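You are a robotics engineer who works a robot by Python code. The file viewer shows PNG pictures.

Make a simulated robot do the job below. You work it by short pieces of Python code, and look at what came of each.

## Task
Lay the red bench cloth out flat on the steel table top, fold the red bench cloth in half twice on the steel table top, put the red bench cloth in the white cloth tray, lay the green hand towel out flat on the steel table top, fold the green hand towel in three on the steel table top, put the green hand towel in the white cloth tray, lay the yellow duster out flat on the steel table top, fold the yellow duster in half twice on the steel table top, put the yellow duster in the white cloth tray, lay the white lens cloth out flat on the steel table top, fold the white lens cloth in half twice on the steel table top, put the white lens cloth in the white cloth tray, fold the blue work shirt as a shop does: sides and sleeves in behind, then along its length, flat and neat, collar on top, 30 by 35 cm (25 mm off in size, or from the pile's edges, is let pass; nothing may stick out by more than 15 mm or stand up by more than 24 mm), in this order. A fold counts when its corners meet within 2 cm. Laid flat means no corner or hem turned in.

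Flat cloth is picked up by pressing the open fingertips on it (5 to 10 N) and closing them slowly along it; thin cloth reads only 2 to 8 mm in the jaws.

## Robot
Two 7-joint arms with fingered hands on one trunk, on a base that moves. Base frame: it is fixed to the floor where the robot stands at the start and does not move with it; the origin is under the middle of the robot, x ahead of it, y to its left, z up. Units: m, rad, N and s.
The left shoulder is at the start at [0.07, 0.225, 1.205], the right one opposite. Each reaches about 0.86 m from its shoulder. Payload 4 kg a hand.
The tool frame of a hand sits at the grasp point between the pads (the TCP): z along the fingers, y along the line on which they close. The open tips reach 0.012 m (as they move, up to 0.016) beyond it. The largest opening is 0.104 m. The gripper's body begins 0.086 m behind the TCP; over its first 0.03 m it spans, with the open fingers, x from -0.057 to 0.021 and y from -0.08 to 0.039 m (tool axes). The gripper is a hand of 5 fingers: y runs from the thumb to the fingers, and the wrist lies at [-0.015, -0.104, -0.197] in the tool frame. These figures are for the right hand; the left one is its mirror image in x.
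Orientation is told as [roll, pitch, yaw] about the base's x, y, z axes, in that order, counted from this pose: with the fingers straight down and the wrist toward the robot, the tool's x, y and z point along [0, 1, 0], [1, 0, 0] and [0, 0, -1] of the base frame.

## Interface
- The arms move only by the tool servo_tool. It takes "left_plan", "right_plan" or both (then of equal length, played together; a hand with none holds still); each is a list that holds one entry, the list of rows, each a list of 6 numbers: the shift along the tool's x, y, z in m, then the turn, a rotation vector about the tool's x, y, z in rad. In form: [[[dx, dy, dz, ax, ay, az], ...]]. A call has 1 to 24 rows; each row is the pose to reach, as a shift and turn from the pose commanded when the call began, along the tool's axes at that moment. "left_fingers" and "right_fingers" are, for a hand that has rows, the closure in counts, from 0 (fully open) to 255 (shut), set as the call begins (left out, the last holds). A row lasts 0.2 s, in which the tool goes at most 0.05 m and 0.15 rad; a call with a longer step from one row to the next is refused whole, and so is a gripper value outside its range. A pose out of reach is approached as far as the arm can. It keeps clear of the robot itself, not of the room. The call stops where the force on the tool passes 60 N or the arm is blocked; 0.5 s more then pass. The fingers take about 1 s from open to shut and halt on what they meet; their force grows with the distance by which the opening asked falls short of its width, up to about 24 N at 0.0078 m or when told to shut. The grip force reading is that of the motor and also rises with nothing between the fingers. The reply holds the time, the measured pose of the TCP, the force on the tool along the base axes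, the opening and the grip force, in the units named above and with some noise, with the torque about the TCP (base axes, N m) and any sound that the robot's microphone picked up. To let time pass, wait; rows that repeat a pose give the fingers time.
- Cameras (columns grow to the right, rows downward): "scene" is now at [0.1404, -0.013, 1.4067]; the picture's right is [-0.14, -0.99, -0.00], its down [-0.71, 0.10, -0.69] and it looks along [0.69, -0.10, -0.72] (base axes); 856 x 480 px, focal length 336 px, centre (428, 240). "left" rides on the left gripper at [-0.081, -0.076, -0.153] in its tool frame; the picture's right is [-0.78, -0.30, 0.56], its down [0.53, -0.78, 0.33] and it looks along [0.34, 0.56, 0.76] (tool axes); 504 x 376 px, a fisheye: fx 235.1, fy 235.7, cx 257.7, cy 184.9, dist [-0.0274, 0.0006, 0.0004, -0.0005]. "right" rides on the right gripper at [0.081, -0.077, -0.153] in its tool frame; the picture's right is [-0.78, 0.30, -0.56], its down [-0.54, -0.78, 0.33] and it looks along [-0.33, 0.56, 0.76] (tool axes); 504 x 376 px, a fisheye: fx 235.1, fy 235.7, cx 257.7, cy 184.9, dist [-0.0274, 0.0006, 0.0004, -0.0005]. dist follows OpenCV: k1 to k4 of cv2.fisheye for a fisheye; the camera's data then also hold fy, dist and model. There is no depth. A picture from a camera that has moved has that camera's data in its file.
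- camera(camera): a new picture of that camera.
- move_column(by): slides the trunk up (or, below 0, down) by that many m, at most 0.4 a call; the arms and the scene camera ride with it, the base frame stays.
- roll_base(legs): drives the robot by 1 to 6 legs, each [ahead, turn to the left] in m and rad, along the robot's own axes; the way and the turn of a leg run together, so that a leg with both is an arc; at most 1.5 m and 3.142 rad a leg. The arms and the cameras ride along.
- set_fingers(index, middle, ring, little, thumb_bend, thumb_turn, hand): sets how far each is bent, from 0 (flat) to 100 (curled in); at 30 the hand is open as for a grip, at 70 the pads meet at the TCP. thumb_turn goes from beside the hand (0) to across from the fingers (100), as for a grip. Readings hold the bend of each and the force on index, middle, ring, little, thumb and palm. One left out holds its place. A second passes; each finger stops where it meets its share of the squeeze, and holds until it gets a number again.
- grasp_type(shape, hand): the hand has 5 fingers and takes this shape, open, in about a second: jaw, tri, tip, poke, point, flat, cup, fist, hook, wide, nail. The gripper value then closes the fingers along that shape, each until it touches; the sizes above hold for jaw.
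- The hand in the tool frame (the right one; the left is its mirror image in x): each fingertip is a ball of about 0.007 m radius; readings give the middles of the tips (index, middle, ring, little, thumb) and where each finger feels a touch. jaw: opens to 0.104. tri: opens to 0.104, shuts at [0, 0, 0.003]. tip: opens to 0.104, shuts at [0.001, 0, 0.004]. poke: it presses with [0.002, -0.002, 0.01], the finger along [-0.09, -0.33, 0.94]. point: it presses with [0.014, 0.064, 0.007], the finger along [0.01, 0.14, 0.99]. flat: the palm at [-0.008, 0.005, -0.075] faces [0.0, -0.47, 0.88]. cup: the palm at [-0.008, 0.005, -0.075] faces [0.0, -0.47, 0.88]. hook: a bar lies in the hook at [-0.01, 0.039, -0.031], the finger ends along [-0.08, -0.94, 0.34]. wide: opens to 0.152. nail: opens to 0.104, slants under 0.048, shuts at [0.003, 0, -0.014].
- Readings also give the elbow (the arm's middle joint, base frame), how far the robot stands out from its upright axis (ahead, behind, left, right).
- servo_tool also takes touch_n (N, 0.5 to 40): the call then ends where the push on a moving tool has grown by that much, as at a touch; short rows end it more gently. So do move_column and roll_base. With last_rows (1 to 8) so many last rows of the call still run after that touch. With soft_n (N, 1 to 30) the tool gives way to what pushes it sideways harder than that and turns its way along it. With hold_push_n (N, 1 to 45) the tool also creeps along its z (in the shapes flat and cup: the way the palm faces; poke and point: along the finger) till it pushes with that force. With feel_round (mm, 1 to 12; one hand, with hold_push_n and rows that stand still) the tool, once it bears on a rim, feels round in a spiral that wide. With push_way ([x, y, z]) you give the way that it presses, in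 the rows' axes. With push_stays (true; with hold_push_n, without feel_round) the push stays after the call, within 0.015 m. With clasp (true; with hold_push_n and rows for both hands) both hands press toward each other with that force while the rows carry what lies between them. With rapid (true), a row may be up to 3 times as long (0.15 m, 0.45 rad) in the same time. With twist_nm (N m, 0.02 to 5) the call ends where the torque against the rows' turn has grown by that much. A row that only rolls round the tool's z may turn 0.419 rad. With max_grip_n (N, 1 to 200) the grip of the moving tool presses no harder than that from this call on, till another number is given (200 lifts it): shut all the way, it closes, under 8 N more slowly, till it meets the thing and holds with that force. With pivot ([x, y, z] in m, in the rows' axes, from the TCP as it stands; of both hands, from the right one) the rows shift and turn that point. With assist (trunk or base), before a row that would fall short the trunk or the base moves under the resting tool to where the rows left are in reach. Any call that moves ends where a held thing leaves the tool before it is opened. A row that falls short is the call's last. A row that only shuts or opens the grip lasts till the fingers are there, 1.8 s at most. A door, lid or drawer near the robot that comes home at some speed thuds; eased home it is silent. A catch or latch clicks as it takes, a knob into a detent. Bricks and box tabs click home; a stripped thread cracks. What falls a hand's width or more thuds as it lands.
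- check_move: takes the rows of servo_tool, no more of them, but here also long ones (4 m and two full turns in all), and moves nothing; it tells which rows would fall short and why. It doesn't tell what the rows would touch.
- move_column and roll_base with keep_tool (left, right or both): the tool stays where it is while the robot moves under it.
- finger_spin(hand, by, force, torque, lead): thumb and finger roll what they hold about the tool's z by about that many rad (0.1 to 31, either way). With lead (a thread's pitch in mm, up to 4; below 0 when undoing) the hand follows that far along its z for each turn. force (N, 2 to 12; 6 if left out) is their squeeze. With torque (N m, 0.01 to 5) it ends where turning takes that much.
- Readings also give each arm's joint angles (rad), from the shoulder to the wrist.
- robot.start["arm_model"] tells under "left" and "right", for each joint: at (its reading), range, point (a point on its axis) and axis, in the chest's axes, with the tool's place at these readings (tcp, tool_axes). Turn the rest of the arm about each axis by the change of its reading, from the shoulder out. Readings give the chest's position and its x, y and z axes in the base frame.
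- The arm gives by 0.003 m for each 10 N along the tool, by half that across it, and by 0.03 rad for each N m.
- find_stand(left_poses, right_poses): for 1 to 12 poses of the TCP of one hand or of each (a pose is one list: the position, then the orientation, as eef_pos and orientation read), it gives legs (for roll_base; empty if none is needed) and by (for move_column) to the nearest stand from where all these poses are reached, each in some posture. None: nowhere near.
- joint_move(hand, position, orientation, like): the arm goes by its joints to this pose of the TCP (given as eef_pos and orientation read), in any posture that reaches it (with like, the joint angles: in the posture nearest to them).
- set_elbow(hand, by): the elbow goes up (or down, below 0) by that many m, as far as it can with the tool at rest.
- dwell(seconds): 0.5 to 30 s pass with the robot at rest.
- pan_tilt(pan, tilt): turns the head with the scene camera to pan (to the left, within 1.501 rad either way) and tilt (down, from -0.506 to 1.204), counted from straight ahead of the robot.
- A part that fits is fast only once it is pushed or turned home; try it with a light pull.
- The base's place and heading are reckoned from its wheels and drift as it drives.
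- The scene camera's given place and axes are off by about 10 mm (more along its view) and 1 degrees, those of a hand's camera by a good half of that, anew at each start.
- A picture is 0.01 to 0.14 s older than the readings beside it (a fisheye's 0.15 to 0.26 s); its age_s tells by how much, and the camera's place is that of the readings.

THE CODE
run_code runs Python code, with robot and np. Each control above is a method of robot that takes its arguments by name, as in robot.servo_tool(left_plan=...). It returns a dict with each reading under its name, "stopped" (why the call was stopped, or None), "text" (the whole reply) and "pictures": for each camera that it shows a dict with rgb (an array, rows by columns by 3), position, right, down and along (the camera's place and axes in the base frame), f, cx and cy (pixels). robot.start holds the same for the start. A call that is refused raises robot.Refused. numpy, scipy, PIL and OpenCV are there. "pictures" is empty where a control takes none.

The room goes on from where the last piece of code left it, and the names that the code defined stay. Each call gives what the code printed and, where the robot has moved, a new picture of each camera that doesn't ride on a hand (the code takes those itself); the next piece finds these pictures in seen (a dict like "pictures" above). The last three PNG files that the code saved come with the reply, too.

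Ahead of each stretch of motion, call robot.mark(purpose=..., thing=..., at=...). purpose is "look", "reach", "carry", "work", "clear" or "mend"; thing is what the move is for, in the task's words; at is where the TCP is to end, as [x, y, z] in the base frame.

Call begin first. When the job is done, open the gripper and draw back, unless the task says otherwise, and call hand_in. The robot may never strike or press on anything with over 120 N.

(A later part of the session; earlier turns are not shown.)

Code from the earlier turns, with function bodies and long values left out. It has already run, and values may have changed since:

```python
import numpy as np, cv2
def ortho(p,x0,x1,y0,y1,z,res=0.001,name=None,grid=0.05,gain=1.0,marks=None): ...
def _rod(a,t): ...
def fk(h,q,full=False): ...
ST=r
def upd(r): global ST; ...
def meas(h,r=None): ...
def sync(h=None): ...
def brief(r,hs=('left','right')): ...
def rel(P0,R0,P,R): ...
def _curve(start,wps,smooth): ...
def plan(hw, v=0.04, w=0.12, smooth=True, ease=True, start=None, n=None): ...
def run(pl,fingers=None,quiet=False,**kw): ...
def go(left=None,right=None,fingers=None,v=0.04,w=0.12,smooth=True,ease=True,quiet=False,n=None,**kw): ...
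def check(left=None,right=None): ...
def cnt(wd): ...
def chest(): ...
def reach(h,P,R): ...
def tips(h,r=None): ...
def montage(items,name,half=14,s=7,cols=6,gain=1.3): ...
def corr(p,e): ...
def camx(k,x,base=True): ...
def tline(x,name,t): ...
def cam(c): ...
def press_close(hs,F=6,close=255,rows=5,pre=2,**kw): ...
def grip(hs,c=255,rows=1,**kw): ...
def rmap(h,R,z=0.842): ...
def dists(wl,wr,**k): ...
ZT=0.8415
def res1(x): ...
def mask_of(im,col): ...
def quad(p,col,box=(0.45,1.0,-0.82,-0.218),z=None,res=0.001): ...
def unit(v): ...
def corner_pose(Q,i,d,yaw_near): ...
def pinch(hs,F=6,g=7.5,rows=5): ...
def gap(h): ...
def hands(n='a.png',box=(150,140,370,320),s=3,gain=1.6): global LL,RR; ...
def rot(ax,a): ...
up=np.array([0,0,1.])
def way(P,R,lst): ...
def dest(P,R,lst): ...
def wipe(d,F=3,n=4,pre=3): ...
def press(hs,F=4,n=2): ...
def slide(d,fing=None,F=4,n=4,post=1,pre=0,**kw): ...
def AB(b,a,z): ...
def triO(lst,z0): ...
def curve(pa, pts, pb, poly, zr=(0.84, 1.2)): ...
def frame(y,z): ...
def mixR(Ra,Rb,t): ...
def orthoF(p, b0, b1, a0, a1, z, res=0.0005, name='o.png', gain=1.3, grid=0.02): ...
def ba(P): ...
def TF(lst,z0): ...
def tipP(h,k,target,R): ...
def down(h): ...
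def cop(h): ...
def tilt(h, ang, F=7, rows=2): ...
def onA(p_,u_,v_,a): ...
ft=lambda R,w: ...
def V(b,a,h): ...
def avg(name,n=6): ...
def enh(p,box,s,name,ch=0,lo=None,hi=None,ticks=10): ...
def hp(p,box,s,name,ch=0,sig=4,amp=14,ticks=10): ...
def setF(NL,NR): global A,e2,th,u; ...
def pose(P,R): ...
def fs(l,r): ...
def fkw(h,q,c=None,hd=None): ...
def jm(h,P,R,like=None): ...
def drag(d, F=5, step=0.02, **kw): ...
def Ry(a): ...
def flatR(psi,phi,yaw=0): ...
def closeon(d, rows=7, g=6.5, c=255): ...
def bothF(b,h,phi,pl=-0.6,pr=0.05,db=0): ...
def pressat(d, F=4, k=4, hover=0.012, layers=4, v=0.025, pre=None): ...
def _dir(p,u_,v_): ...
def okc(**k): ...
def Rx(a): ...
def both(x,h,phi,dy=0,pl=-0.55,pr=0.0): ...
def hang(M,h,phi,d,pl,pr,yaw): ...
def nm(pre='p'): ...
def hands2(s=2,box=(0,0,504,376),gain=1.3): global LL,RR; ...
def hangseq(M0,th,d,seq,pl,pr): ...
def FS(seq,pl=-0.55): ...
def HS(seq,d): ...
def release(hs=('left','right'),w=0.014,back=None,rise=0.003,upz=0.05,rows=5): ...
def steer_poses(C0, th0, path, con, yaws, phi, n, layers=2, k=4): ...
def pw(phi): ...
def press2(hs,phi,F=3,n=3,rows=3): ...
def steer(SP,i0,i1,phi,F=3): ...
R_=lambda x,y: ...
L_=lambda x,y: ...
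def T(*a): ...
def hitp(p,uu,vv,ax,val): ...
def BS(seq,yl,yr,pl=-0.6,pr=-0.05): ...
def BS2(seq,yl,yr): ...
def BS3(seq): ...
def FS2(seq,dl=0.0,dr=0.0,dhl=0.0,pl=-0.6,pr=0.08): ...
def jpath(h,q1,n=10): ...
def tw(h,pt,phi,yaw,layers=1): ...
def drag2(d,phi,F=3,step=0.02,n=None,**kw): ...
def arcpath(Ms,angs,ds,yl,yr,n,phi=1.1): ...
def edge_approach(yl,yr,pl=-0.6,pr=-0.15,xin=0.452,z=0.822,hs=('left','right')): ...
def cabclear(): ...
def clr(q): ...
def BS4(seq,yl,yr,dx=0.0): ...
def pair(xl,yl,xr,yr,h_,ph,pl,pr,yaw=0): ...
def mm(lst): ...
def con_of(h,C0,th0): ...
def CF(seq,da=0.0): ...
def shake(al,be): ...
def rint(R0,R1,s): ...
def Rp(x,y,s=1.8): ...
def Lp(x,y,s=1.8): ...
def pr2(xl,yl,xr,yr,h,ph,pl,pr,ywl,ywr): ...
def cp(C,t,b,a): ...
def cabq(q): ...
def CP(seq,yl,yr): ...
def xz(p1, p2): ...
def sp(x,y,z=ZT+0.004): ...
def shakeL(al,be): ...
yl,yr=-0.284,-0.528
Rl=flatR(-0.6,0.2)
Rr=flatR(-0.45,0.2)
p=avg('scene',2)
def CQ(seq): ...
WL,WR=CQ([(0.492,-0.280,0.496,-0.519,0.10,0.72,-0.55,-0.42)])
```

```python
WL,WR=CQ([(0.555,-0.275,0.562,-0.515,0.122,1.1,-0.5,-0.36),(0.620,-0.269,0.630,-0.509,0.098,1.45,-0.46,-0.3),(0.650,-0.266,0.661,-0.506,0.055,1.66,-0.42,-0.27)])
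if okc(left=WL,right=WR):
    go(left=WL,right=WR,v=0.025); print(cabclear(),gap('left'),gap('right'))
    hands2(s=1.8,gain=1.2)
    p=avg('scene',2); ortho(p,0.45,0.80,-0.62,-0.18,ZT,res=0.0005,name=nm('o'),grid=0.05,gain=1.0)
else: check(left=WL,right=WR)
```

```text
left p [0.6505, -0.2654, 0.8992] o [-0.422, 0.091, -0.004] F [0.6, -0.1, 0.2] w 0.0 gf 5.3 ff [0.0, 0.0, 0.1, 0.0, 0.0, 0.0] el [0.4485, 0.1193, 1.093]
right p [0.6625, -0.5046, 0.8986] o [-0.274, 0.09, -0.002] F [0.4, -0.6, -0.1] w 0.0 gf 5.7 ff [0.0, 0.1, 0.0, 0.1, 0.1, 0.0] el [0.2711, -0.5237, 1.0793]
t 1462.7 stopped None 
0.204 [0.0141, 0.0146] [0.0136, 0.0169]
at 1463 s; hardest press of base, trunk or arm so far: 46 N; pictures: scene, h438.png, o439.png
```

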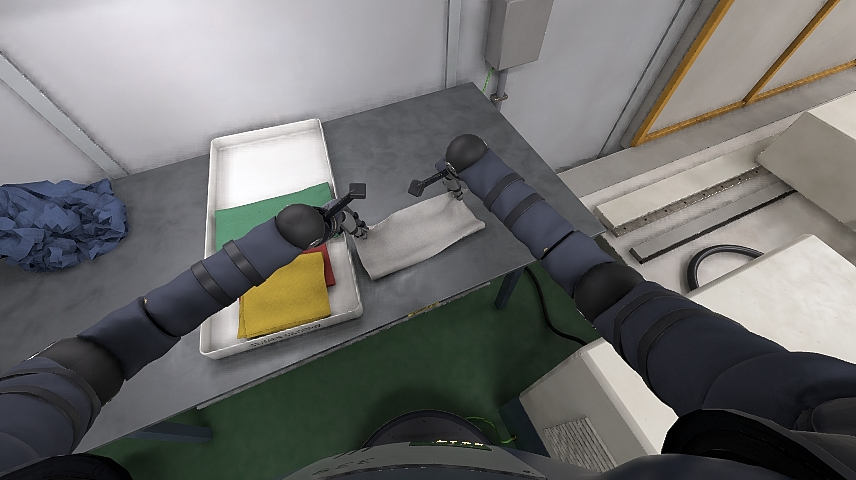

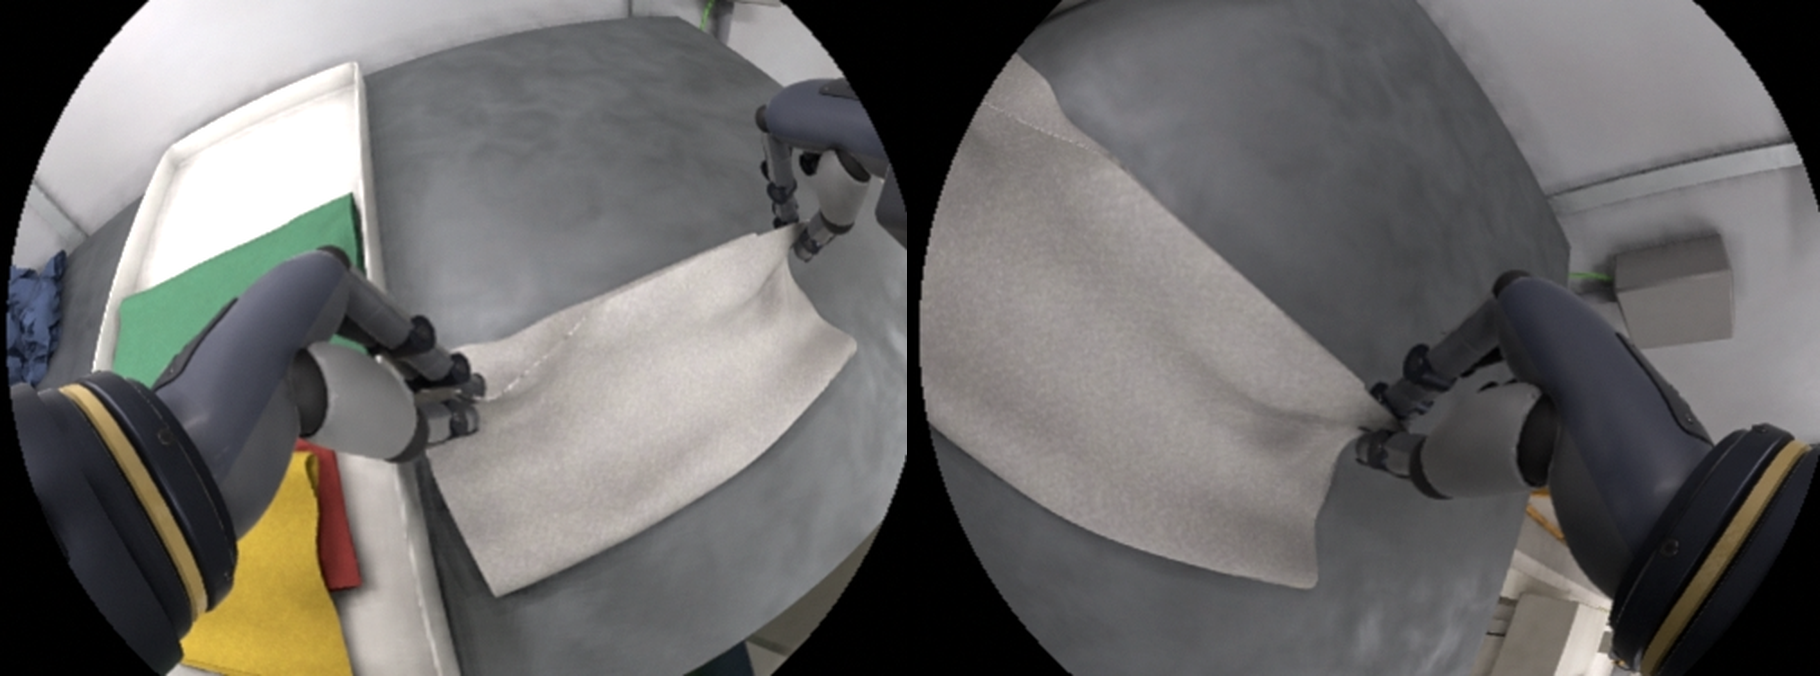

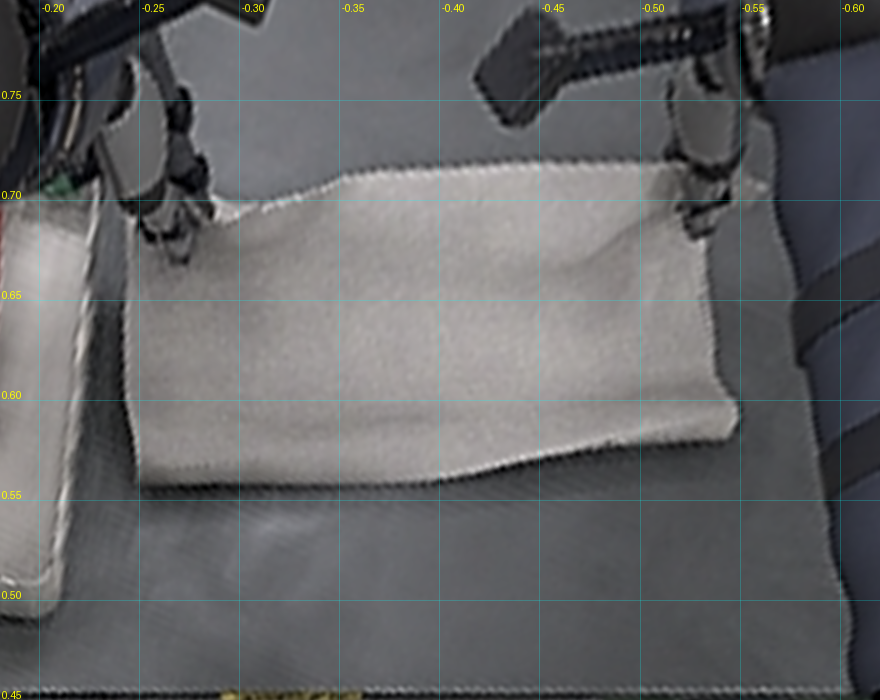

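```python
WL,WR=CQ([(0.673,-0.265,0.684,-0.508,0.026,1.73,-0.42,-0.27)])
go(left=WL,right=WR,v=0.015); print(gap('left'),gap('right'))
hands2(s=1.8,gain=1.2)
p=avg('scene',2); ortho(p,0.50,0.80,-0.62,-0.18,ZT+0.003,res=0.0004,name=nm('o'),grid=0.05,gain=1.0)
```

```text
left p [0.6728, -0.2645, 0.8697] o [-0.413, 0.159, -0.006] F [-0.4, 0.6, -0.3] w 0.0 gf 5.5 ff [0.1, 0.0, 0.1, 0.1, 0.0, 0.0] el [0.4578, 0.103, 1.091]
right p [0.6846, -0.508, 0.8696] o [-0.277, 0.161, -0.004] F [-0.1, 0.3, -0.1] w 0.0 gf 6.0 ff [0.0, 0.0, 0.1, 0.0, 0.0, 0.0] el [0.3022, -0.5049, 1.0958]
t 1464.8 stopped None 
[0.0141, 0.0146] [0.0148, 0.0169]
at 1465 s; hardest press of base, trunk or arm so far: 46 N; pictures: scene, h440.png, o441.png
```

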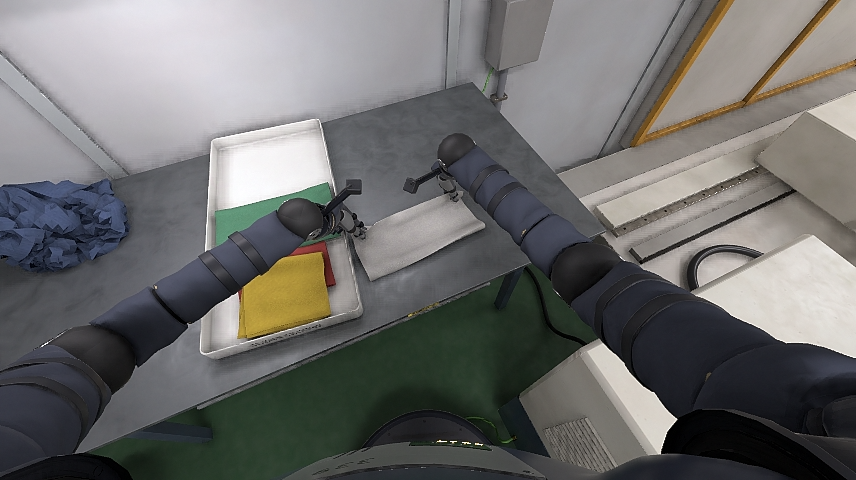

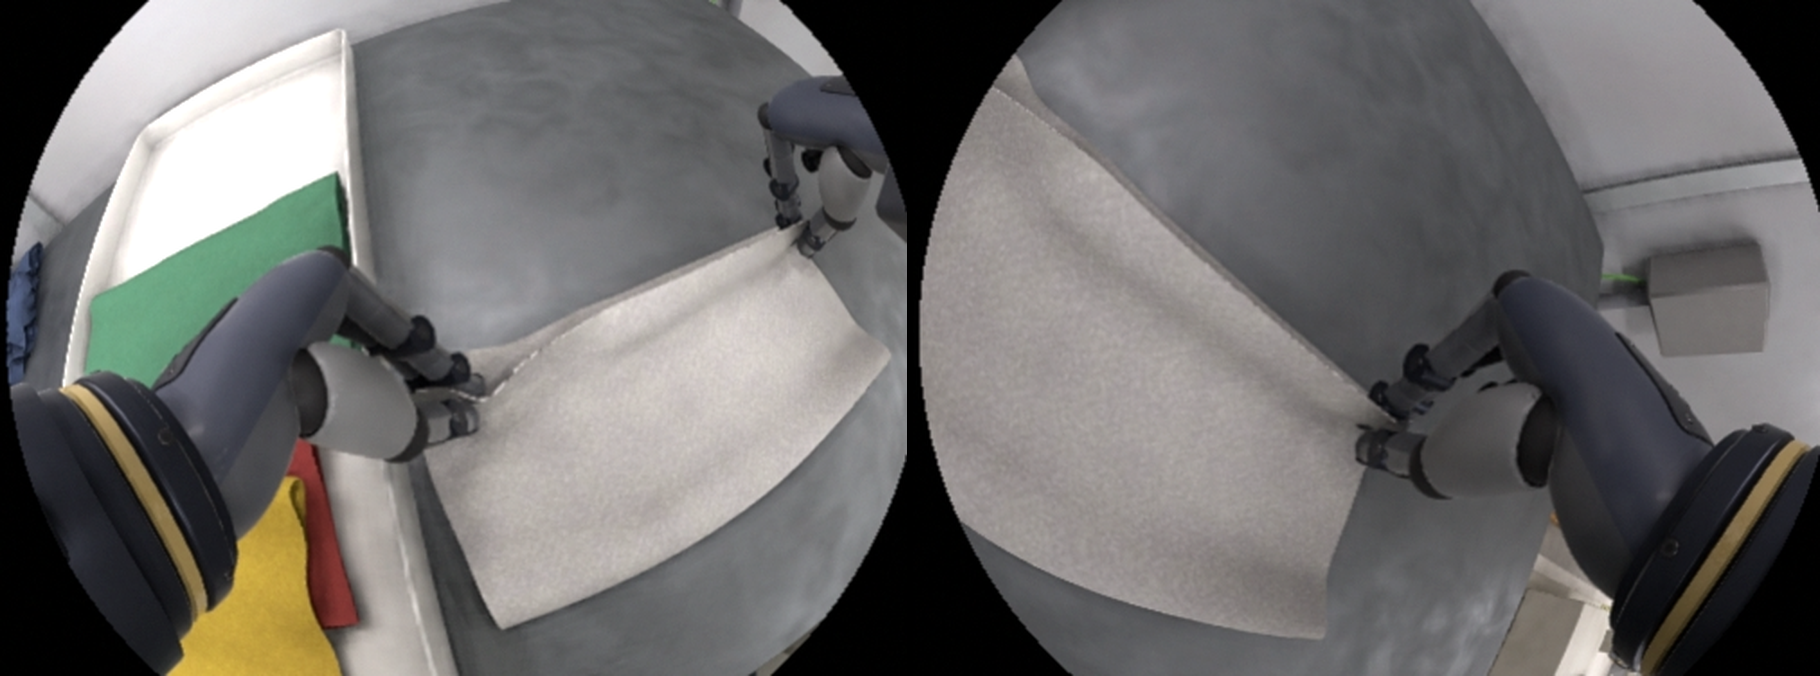

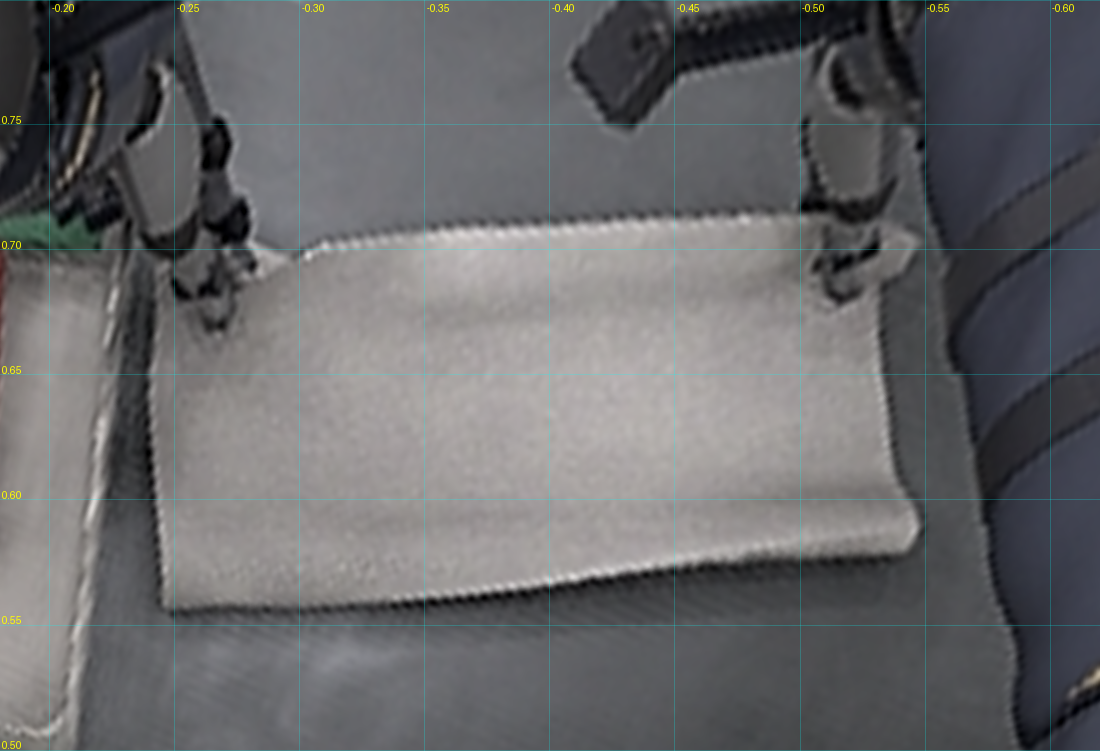

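```python
WL,WR=CQ([(0.676,-0.265,0.684,-0.509,0.025,1.73,-0.42,-0.27)])
go(left=WL,right=WR,v=0.015,quiet=True,n=1)
robot.mark(purpose='clear',thing='white lens cloth',at=[0.72,-0.27,ZT+0.09])
release(w=0.024)
WL,WR=CQ([(0.701,-0.267,0.709,-0.509,0.032,1.72,-0.42,-0.27),(0.719,-0.269,0.727,-0.509,0.045,1.68,-0.40,-0.25),(0.722,-0.275,0.73,-0.51,0.09,1.55,-0.3,-0.15)])
go(left=WL,right=WR,v=0.018,quiet=True)
hands2(s=1.8,gain=1.2)
p=avg('scene',3); ortho(p,0.50,0.80,-0.62,-0.18,ZT+0.003,res=0.0004,name=nm('o'),grid=0.05,gain=1.0)
```

```text
[[0.0405, 0.041], [0.0402, 0.0413]]
at 1469 s; hardest press of base, trunk or arm so far: 46 N; pictures: scene, h442.png, o443.png
```

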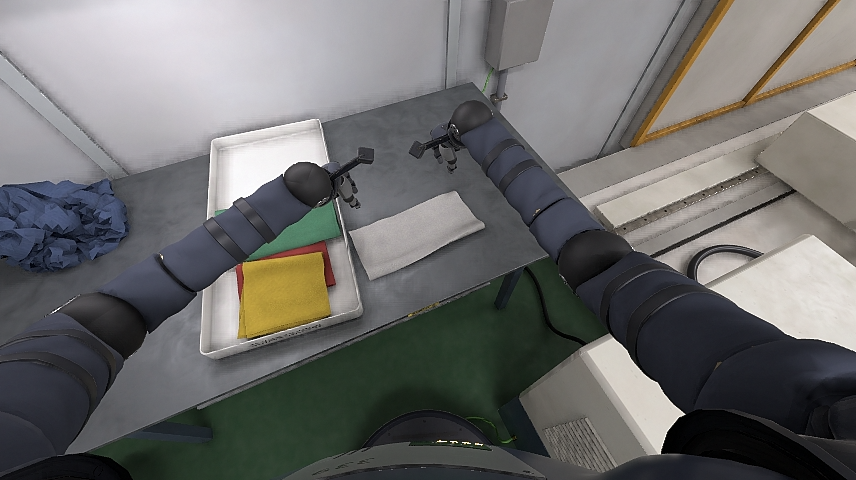

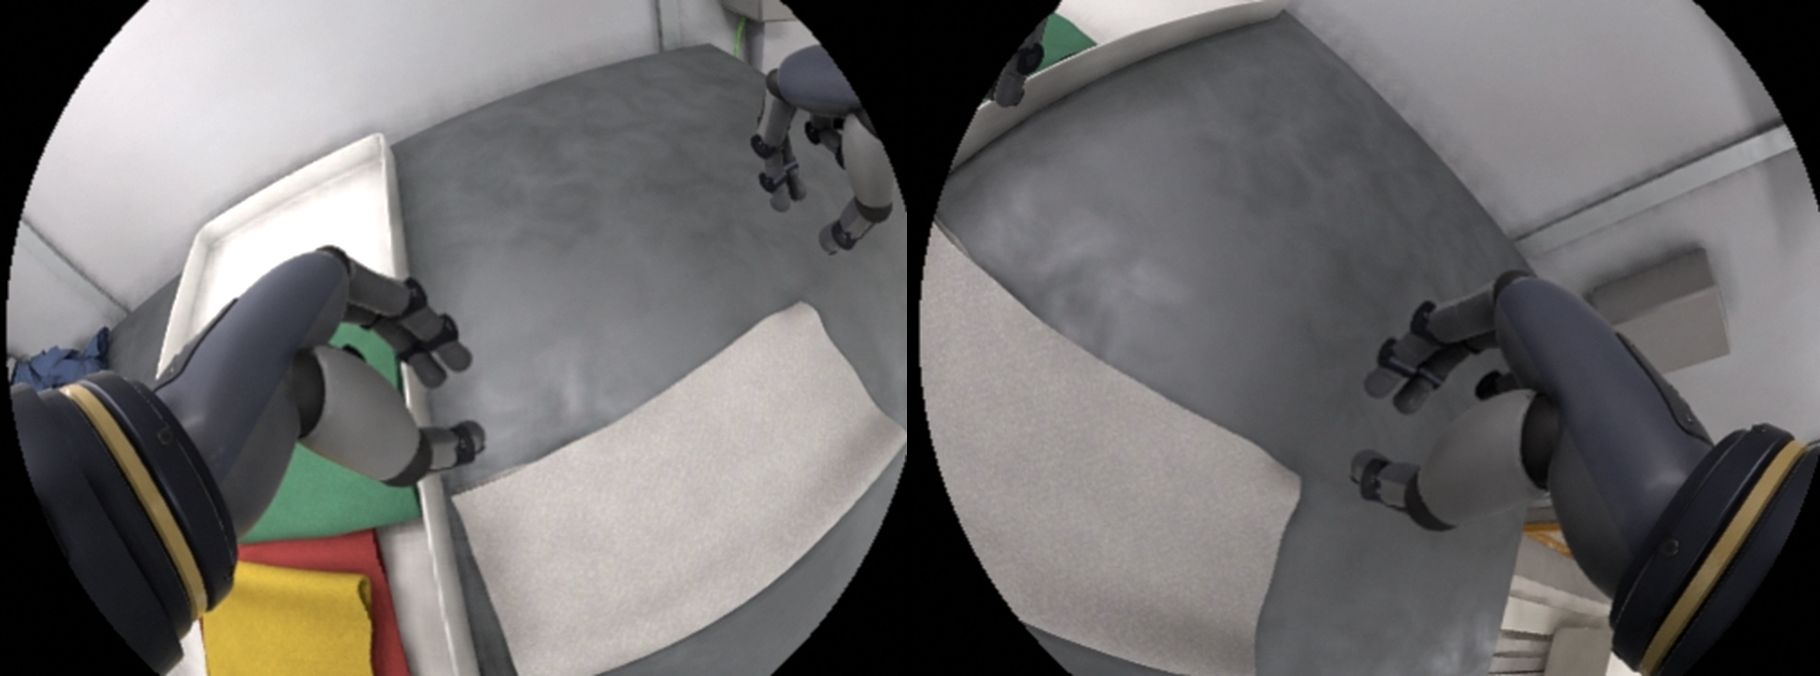

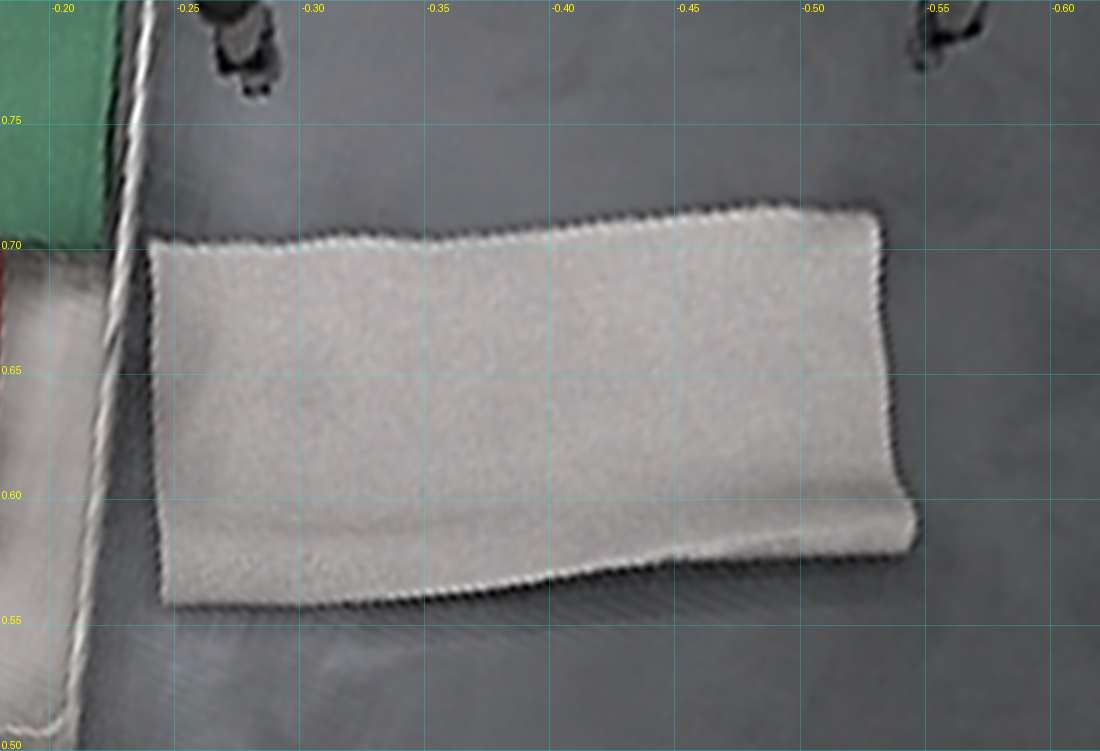

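```python
C0=np.array([0.638,-0.389]); th0=0.04
con={'left':(-0.026,0.065),'right':(0.048,-0.065)}
yaws={'left':(-0.25,-0.85),'right':(0.85,0.2)}
path=[(0.632,-0.412,-0.35),(0.615,-0.41,-0.85),(0.59,-0.388,-1.3),(0.573,-0.378,-np.pi/2)]
SP=steer_poses(C0,th0,path,con,yaws,1.15,20,layers=2)
WL=[(SP['left'][0][0]+up*0.045,SP['left'][0][1]),(SP['left'][0][0]+up*0.004,SP['left'][0][1])]
WR=[(SP['right'][0][0]+up*0.045,SP['right'][0][1]),(SP['right'][0][0]+up*0.004,SP['right'][0][1])]
print(okc(left=WL+SP['left'][2::2],right=WR+SP['right'][2::2]))
robot.mark(purpose='work',thing='white lens cloth',at=[float(x) for x in SP['left'][-1][0]])
go(left=WL,right=WR,quiet=True)
press2(('left','right'),1.15)
con={h:con_of(h,C0,th0) for h in con}; print(con)
SP=steer_poses(C0,th0,path,con,yaws,1.15,20,layers=2)
steer(SP,0,8,1.15)
hands2(s=1.8,gain=1.2)
p=avg('scene',2); ortho(p,0.40,0.82,-0.62,-0.18,ZT+0.003,res=0.0005,name=nm('o'),grid=0.05,gain=1.0)
```

```text
True
press [([0.6258, -0.3292, 0.8622], [-0.1, -0.3, -0.1], [0.0, 0.1, 0.0, 0.0, 0.0, 0.0]), ([0.6992, -0.4366, 0.8622], [0.5, 0.1, -0.3], [0.0, 0.0, 0.2, 0.0, 0.0, 0.0])]
press [([0.6255, -0.3296, 0.8606], [0.4, 0.0, 3.2], [0.1, 0.0, 0.0, 0.1, 0.0, 0.1]), ([0.6995, -0.4368, 0.8607], [-0.8, 0.1, 1.4], [0.0, 0.0, 0.0, 0.0, 0.0, 0.0])]
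press [([0.6253, -0.3296, 0.8604], [-0.7, 0.2, 5.2], [0.1, 0.0, 0.1, 0.0, 0.0, 0.0]), ([0.6997, -0.4364, 0.8603], [0.0, -0.2, 3.2], [0.1, 0.0, 0.0, 0.1, 0.0, 0.0])]
{'left': (np.float64(-0.025401189095074144), np.float64(0.06437255233449071)), 'right': (np.float64(0.04796800093115567), np.float64(-0.06197293159443798))}
left p [0.6542, -0.3549, 0.8607] o [-0.004, -0.421, -0.483] F [0.6, 0.3, 2.9] w 0.0242 gf 0.1 ff [0.0, 0.0, 0.0, 0.0, 0.1, 0.1] el [0.4623, 0.0394, 1.0808]
right p [0.6443, -0.4842, 0.8621] o [0.001, -0.427, 0.599] F [1.2, -0.3, 4.7] w 0.0239 gf 0.1 ff [0.0, 0.1, 0.0, 0.0, 0.1, 0.1] el [0.2055, -0.5463, 1.052]
t 1477.2 stopped None
at 1477 s; hardest press of base, trunk or arm so far: 46 N; pictures: scene, h444.png, o445.png
```

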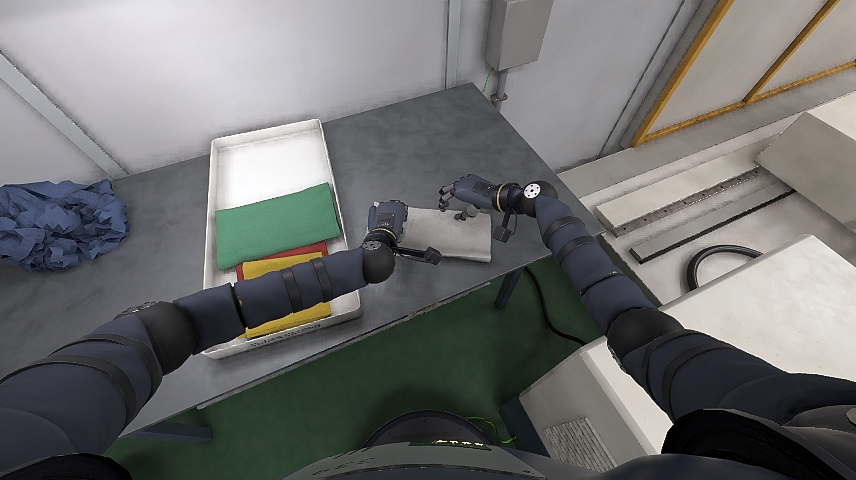

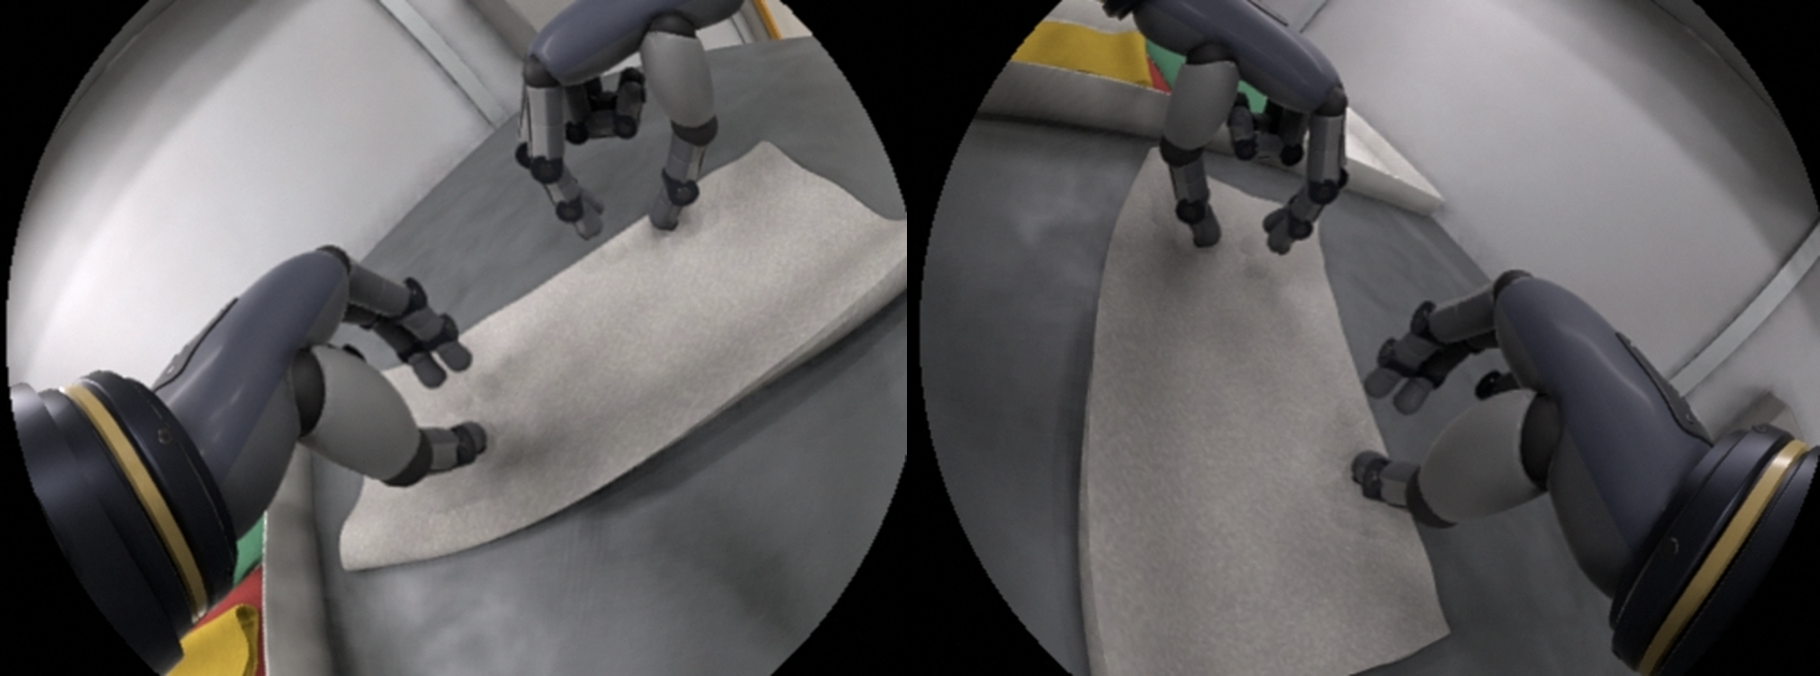

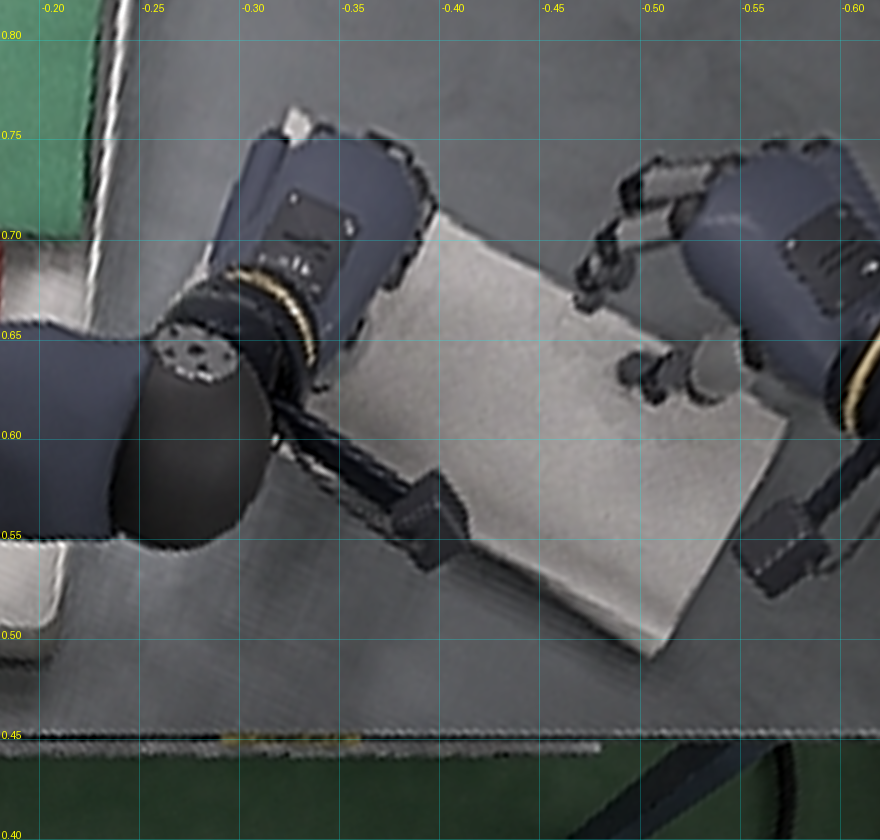

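```python
steer(SP,8,20,1.15); print(cabclear())
hands2(s=1.8,gain=1.2)
p=avg('scene',2); ortho(p,0.38,0.80,-0.62,-0.18,ZT+0.003,res=0.0005,name=nm('o'),grid=0.05,gain=1.0)
```

```text
left p [0.6498, -0.3633, 0.8598] o [0.002, -0.426, -0.85] F [0.7, -0.3, 2.3] w 0.0264 gf 0.0 ff [0.1, 0.1, 0.1, 0.1, 1.4, 0.0] el [0.4889, 0.0613, 1.1081]
right p [0.5271, -0.423, 0.8613] o [-0.003, -0.428, 0.207] F [0.7, -0.4, 2.6] w 0.0249 gf 0.2 ff [0.0, 0.1, 0.1, 0.0, 0.0, 0.0] el [0.0464, -0.4581, 1.0014]
t 1480.1 stopped None 
0.128
at 1480 s; hardest press of base, trunk or arm so far: 46 N; pictures: scene, h446.png, o447.png
```

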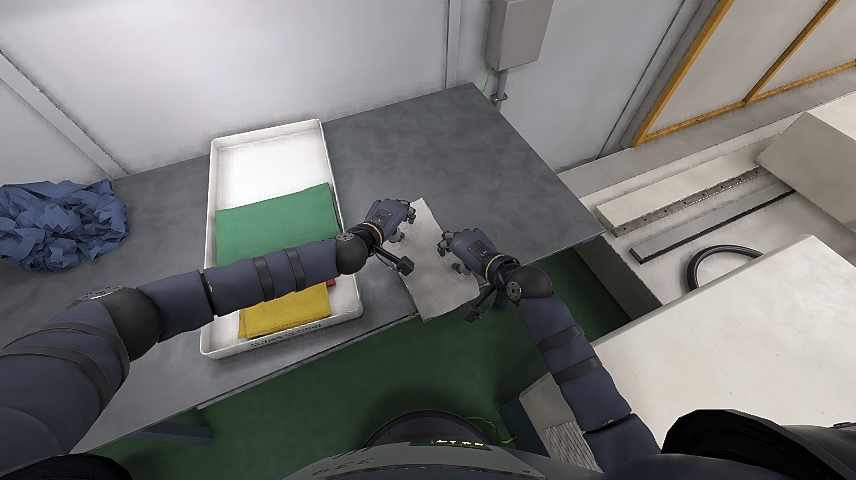

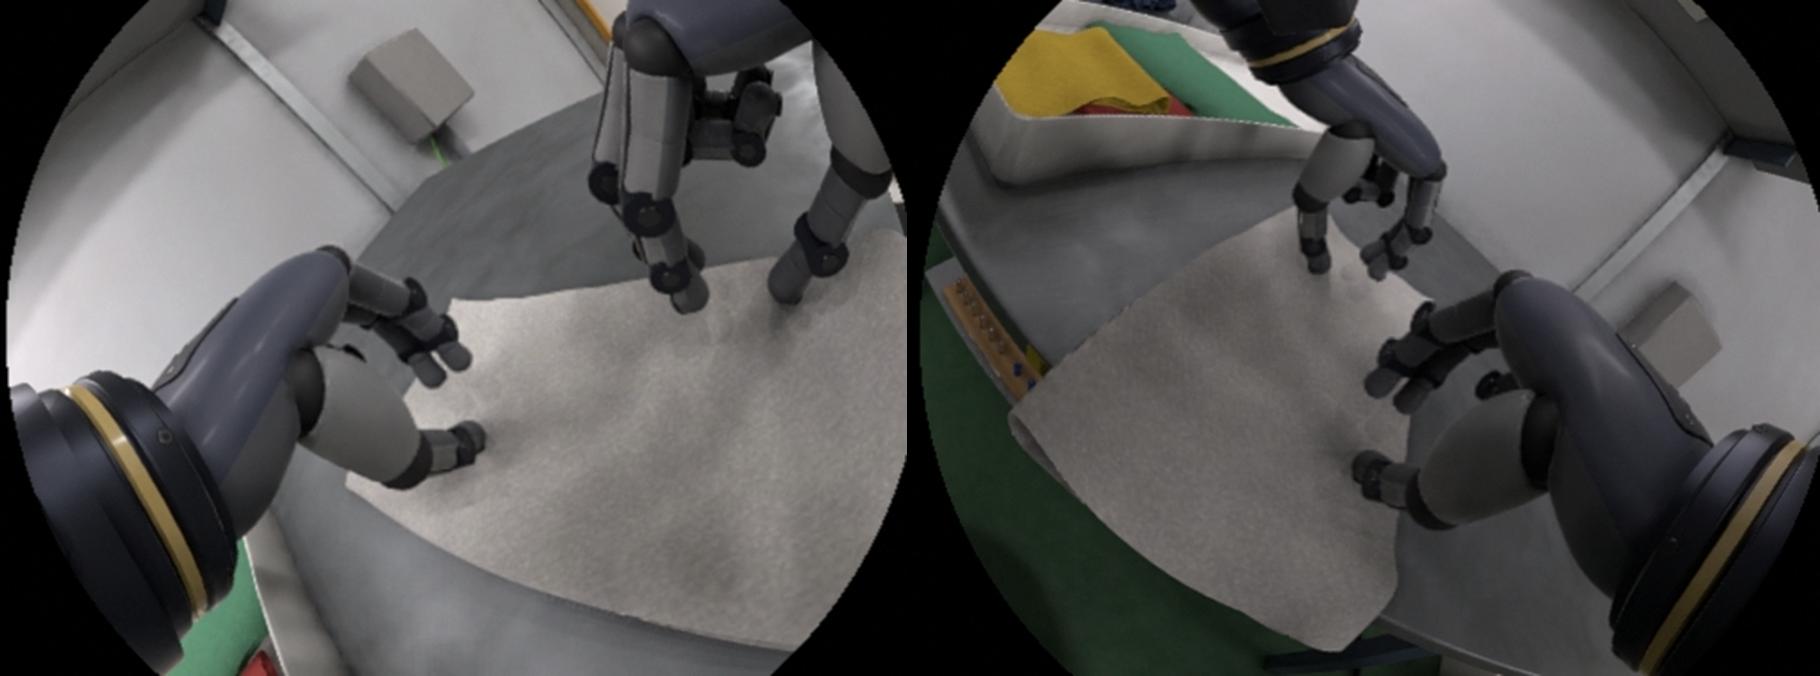

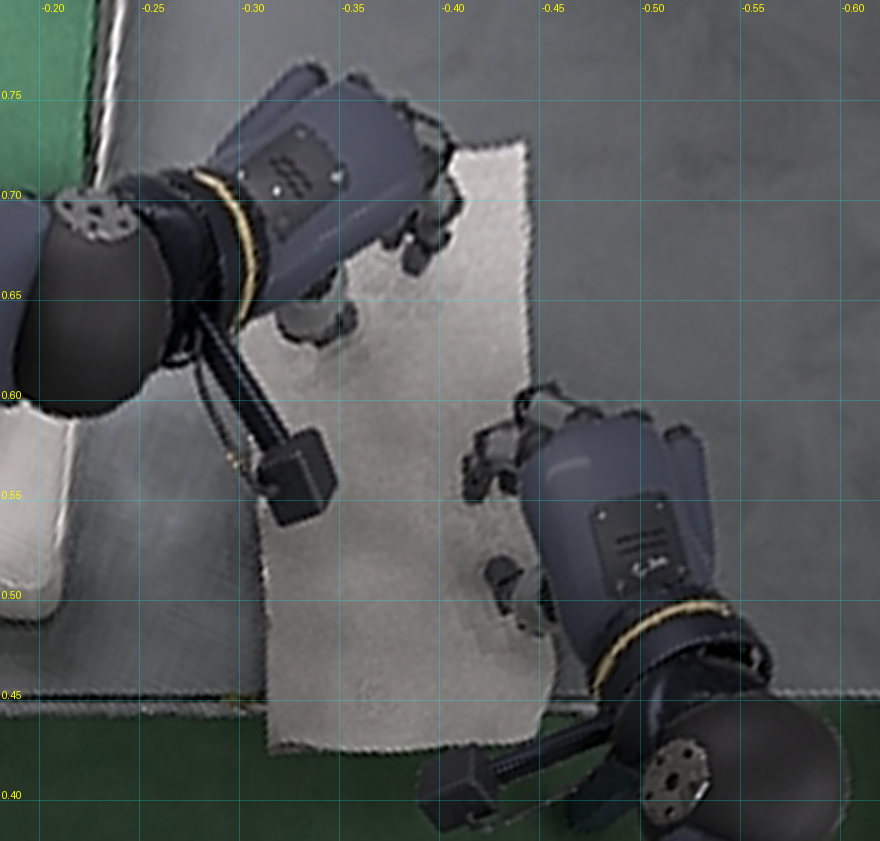

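```python
yl,yr=-0.334,-0.437
Rl=flatR(-0.78,0.2); Rr=flatR(-0.05,0.2)
PL,RL=meas('left');PR,RR_=meas('right')
WL=[(PL+up*0.045,RL),(np.array([0.50,-0.325,0.925]),flatR(-0.3,0.9,-0.45)),(np.array([0.40,-0.305,0.89]),flatR(-0.68,0.5,-0.1)),(np.array([0.395,-0.30,0.84]),Rl)]
WR=[(PR+up*0.045,RR_),(np.array([0.44,-0.44,0.915]),flatR(-0.03,0.8,0.1)),(np.array([0.388,-0.437,0.885]),flatR(-0.05,0.48,0.0)),(np.array([0.385,yr+0.002,0.832]),Rr)]
print(okc(left=WL+[(np.array([0.442,yl,0.84]),Rl)],right=WR+[(np.array([0.458,yr,0.83]),Rr)]))
robot.mark(purpose='reach',thing='white lens cloth corners',at=[0.44,yl,0.85])
go(left=WL[:1],right=WR[:1],quiet=True)
go(left=WL[1:3],right=WR[1:3],fingers={'left':cnt(0.06),'right':cnt(0.06)})
print(cabclear())
```

```text
True
left p [0.397, -0.306, 0.8897] o [-0.679, -1.066, -0.099] F [-0.1, -0.4, 0.4] w 0.0581 gf 0.1 ff [0.1, 0.0, 0.0, 0.1, 0.0, 0.0] el [0.3119, 0.1113, 1.0197]
right p [0.3854, -0.4359, 0.8848] o [-0.039, -1.088, -0.014] F [-0.3, -0.2, 0.4] w 0.0578 gf 0.1 ff [0.0, 0.1, 0.0, 0.0, 0.1, 0.1] el [-0.0895, -0.4938, 1.0538]
t 1483.6 stopped None 
0.089
at 1484 s; hardest press of base, trunk or arm so far: 46 N; pictures: scene
```

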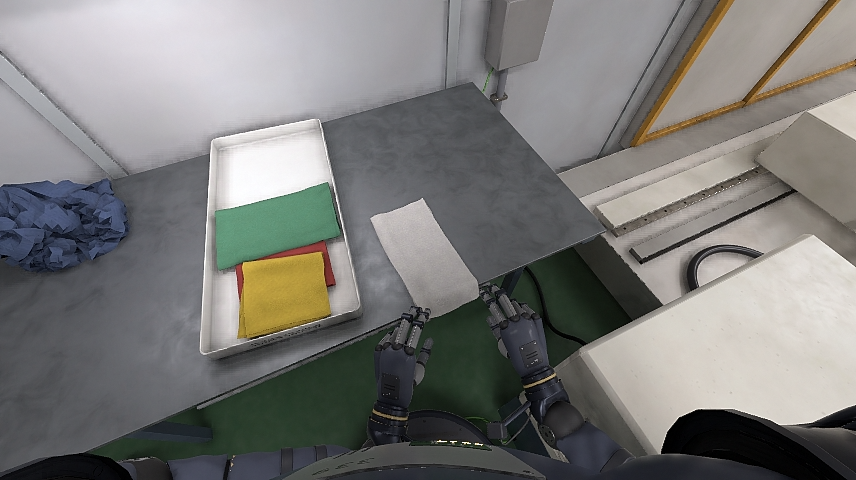

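```python
upd(robot.set_elbow(hand='right',by=-0.03)); sync(); print(ST['right_elbow'],cabclear())
go(left=WL[3:],right=WR[3:],v=0.025); print(cabclear())
hands2(s=1.8,gain=1.4)
p=avg('scene',2); ortho(p,0.38,0.80,-0.58,-0.20,ZT+0.003,res=0.0005,name=nm('o'),grid=0.05,gain=1.0)
```

```text
[-0.1007, -0.4455, 1.0524] 0.093
left p [0.3961, -0.3017, 0.84] o [-0.792, -1.377, 0.003] F [0.9, 0.0, -0.1] w 0.0581 gf 0.1 ff [0.0, 0.1, 0.0, 0.1, 0.1, 0.0] el [0.2967, 0.0436, 0.9974]
right p [0.387, -0.4374, 0.8327] o [-0.051, -1.371, 0.007] F [-0.1, 0.8, -0.7] w 0.0578 gf 0.1 ff [0.0, 0.1, 0.1, 0.0, 0.0, 0.0] el [-0.021, -0.4418, 1.0117]
t 1485.9 stopped None 
0.091
at 1486 s; hardest press of base, trunk or arm so far: 46 N; pictures: scene, h448.png, o449.png
```

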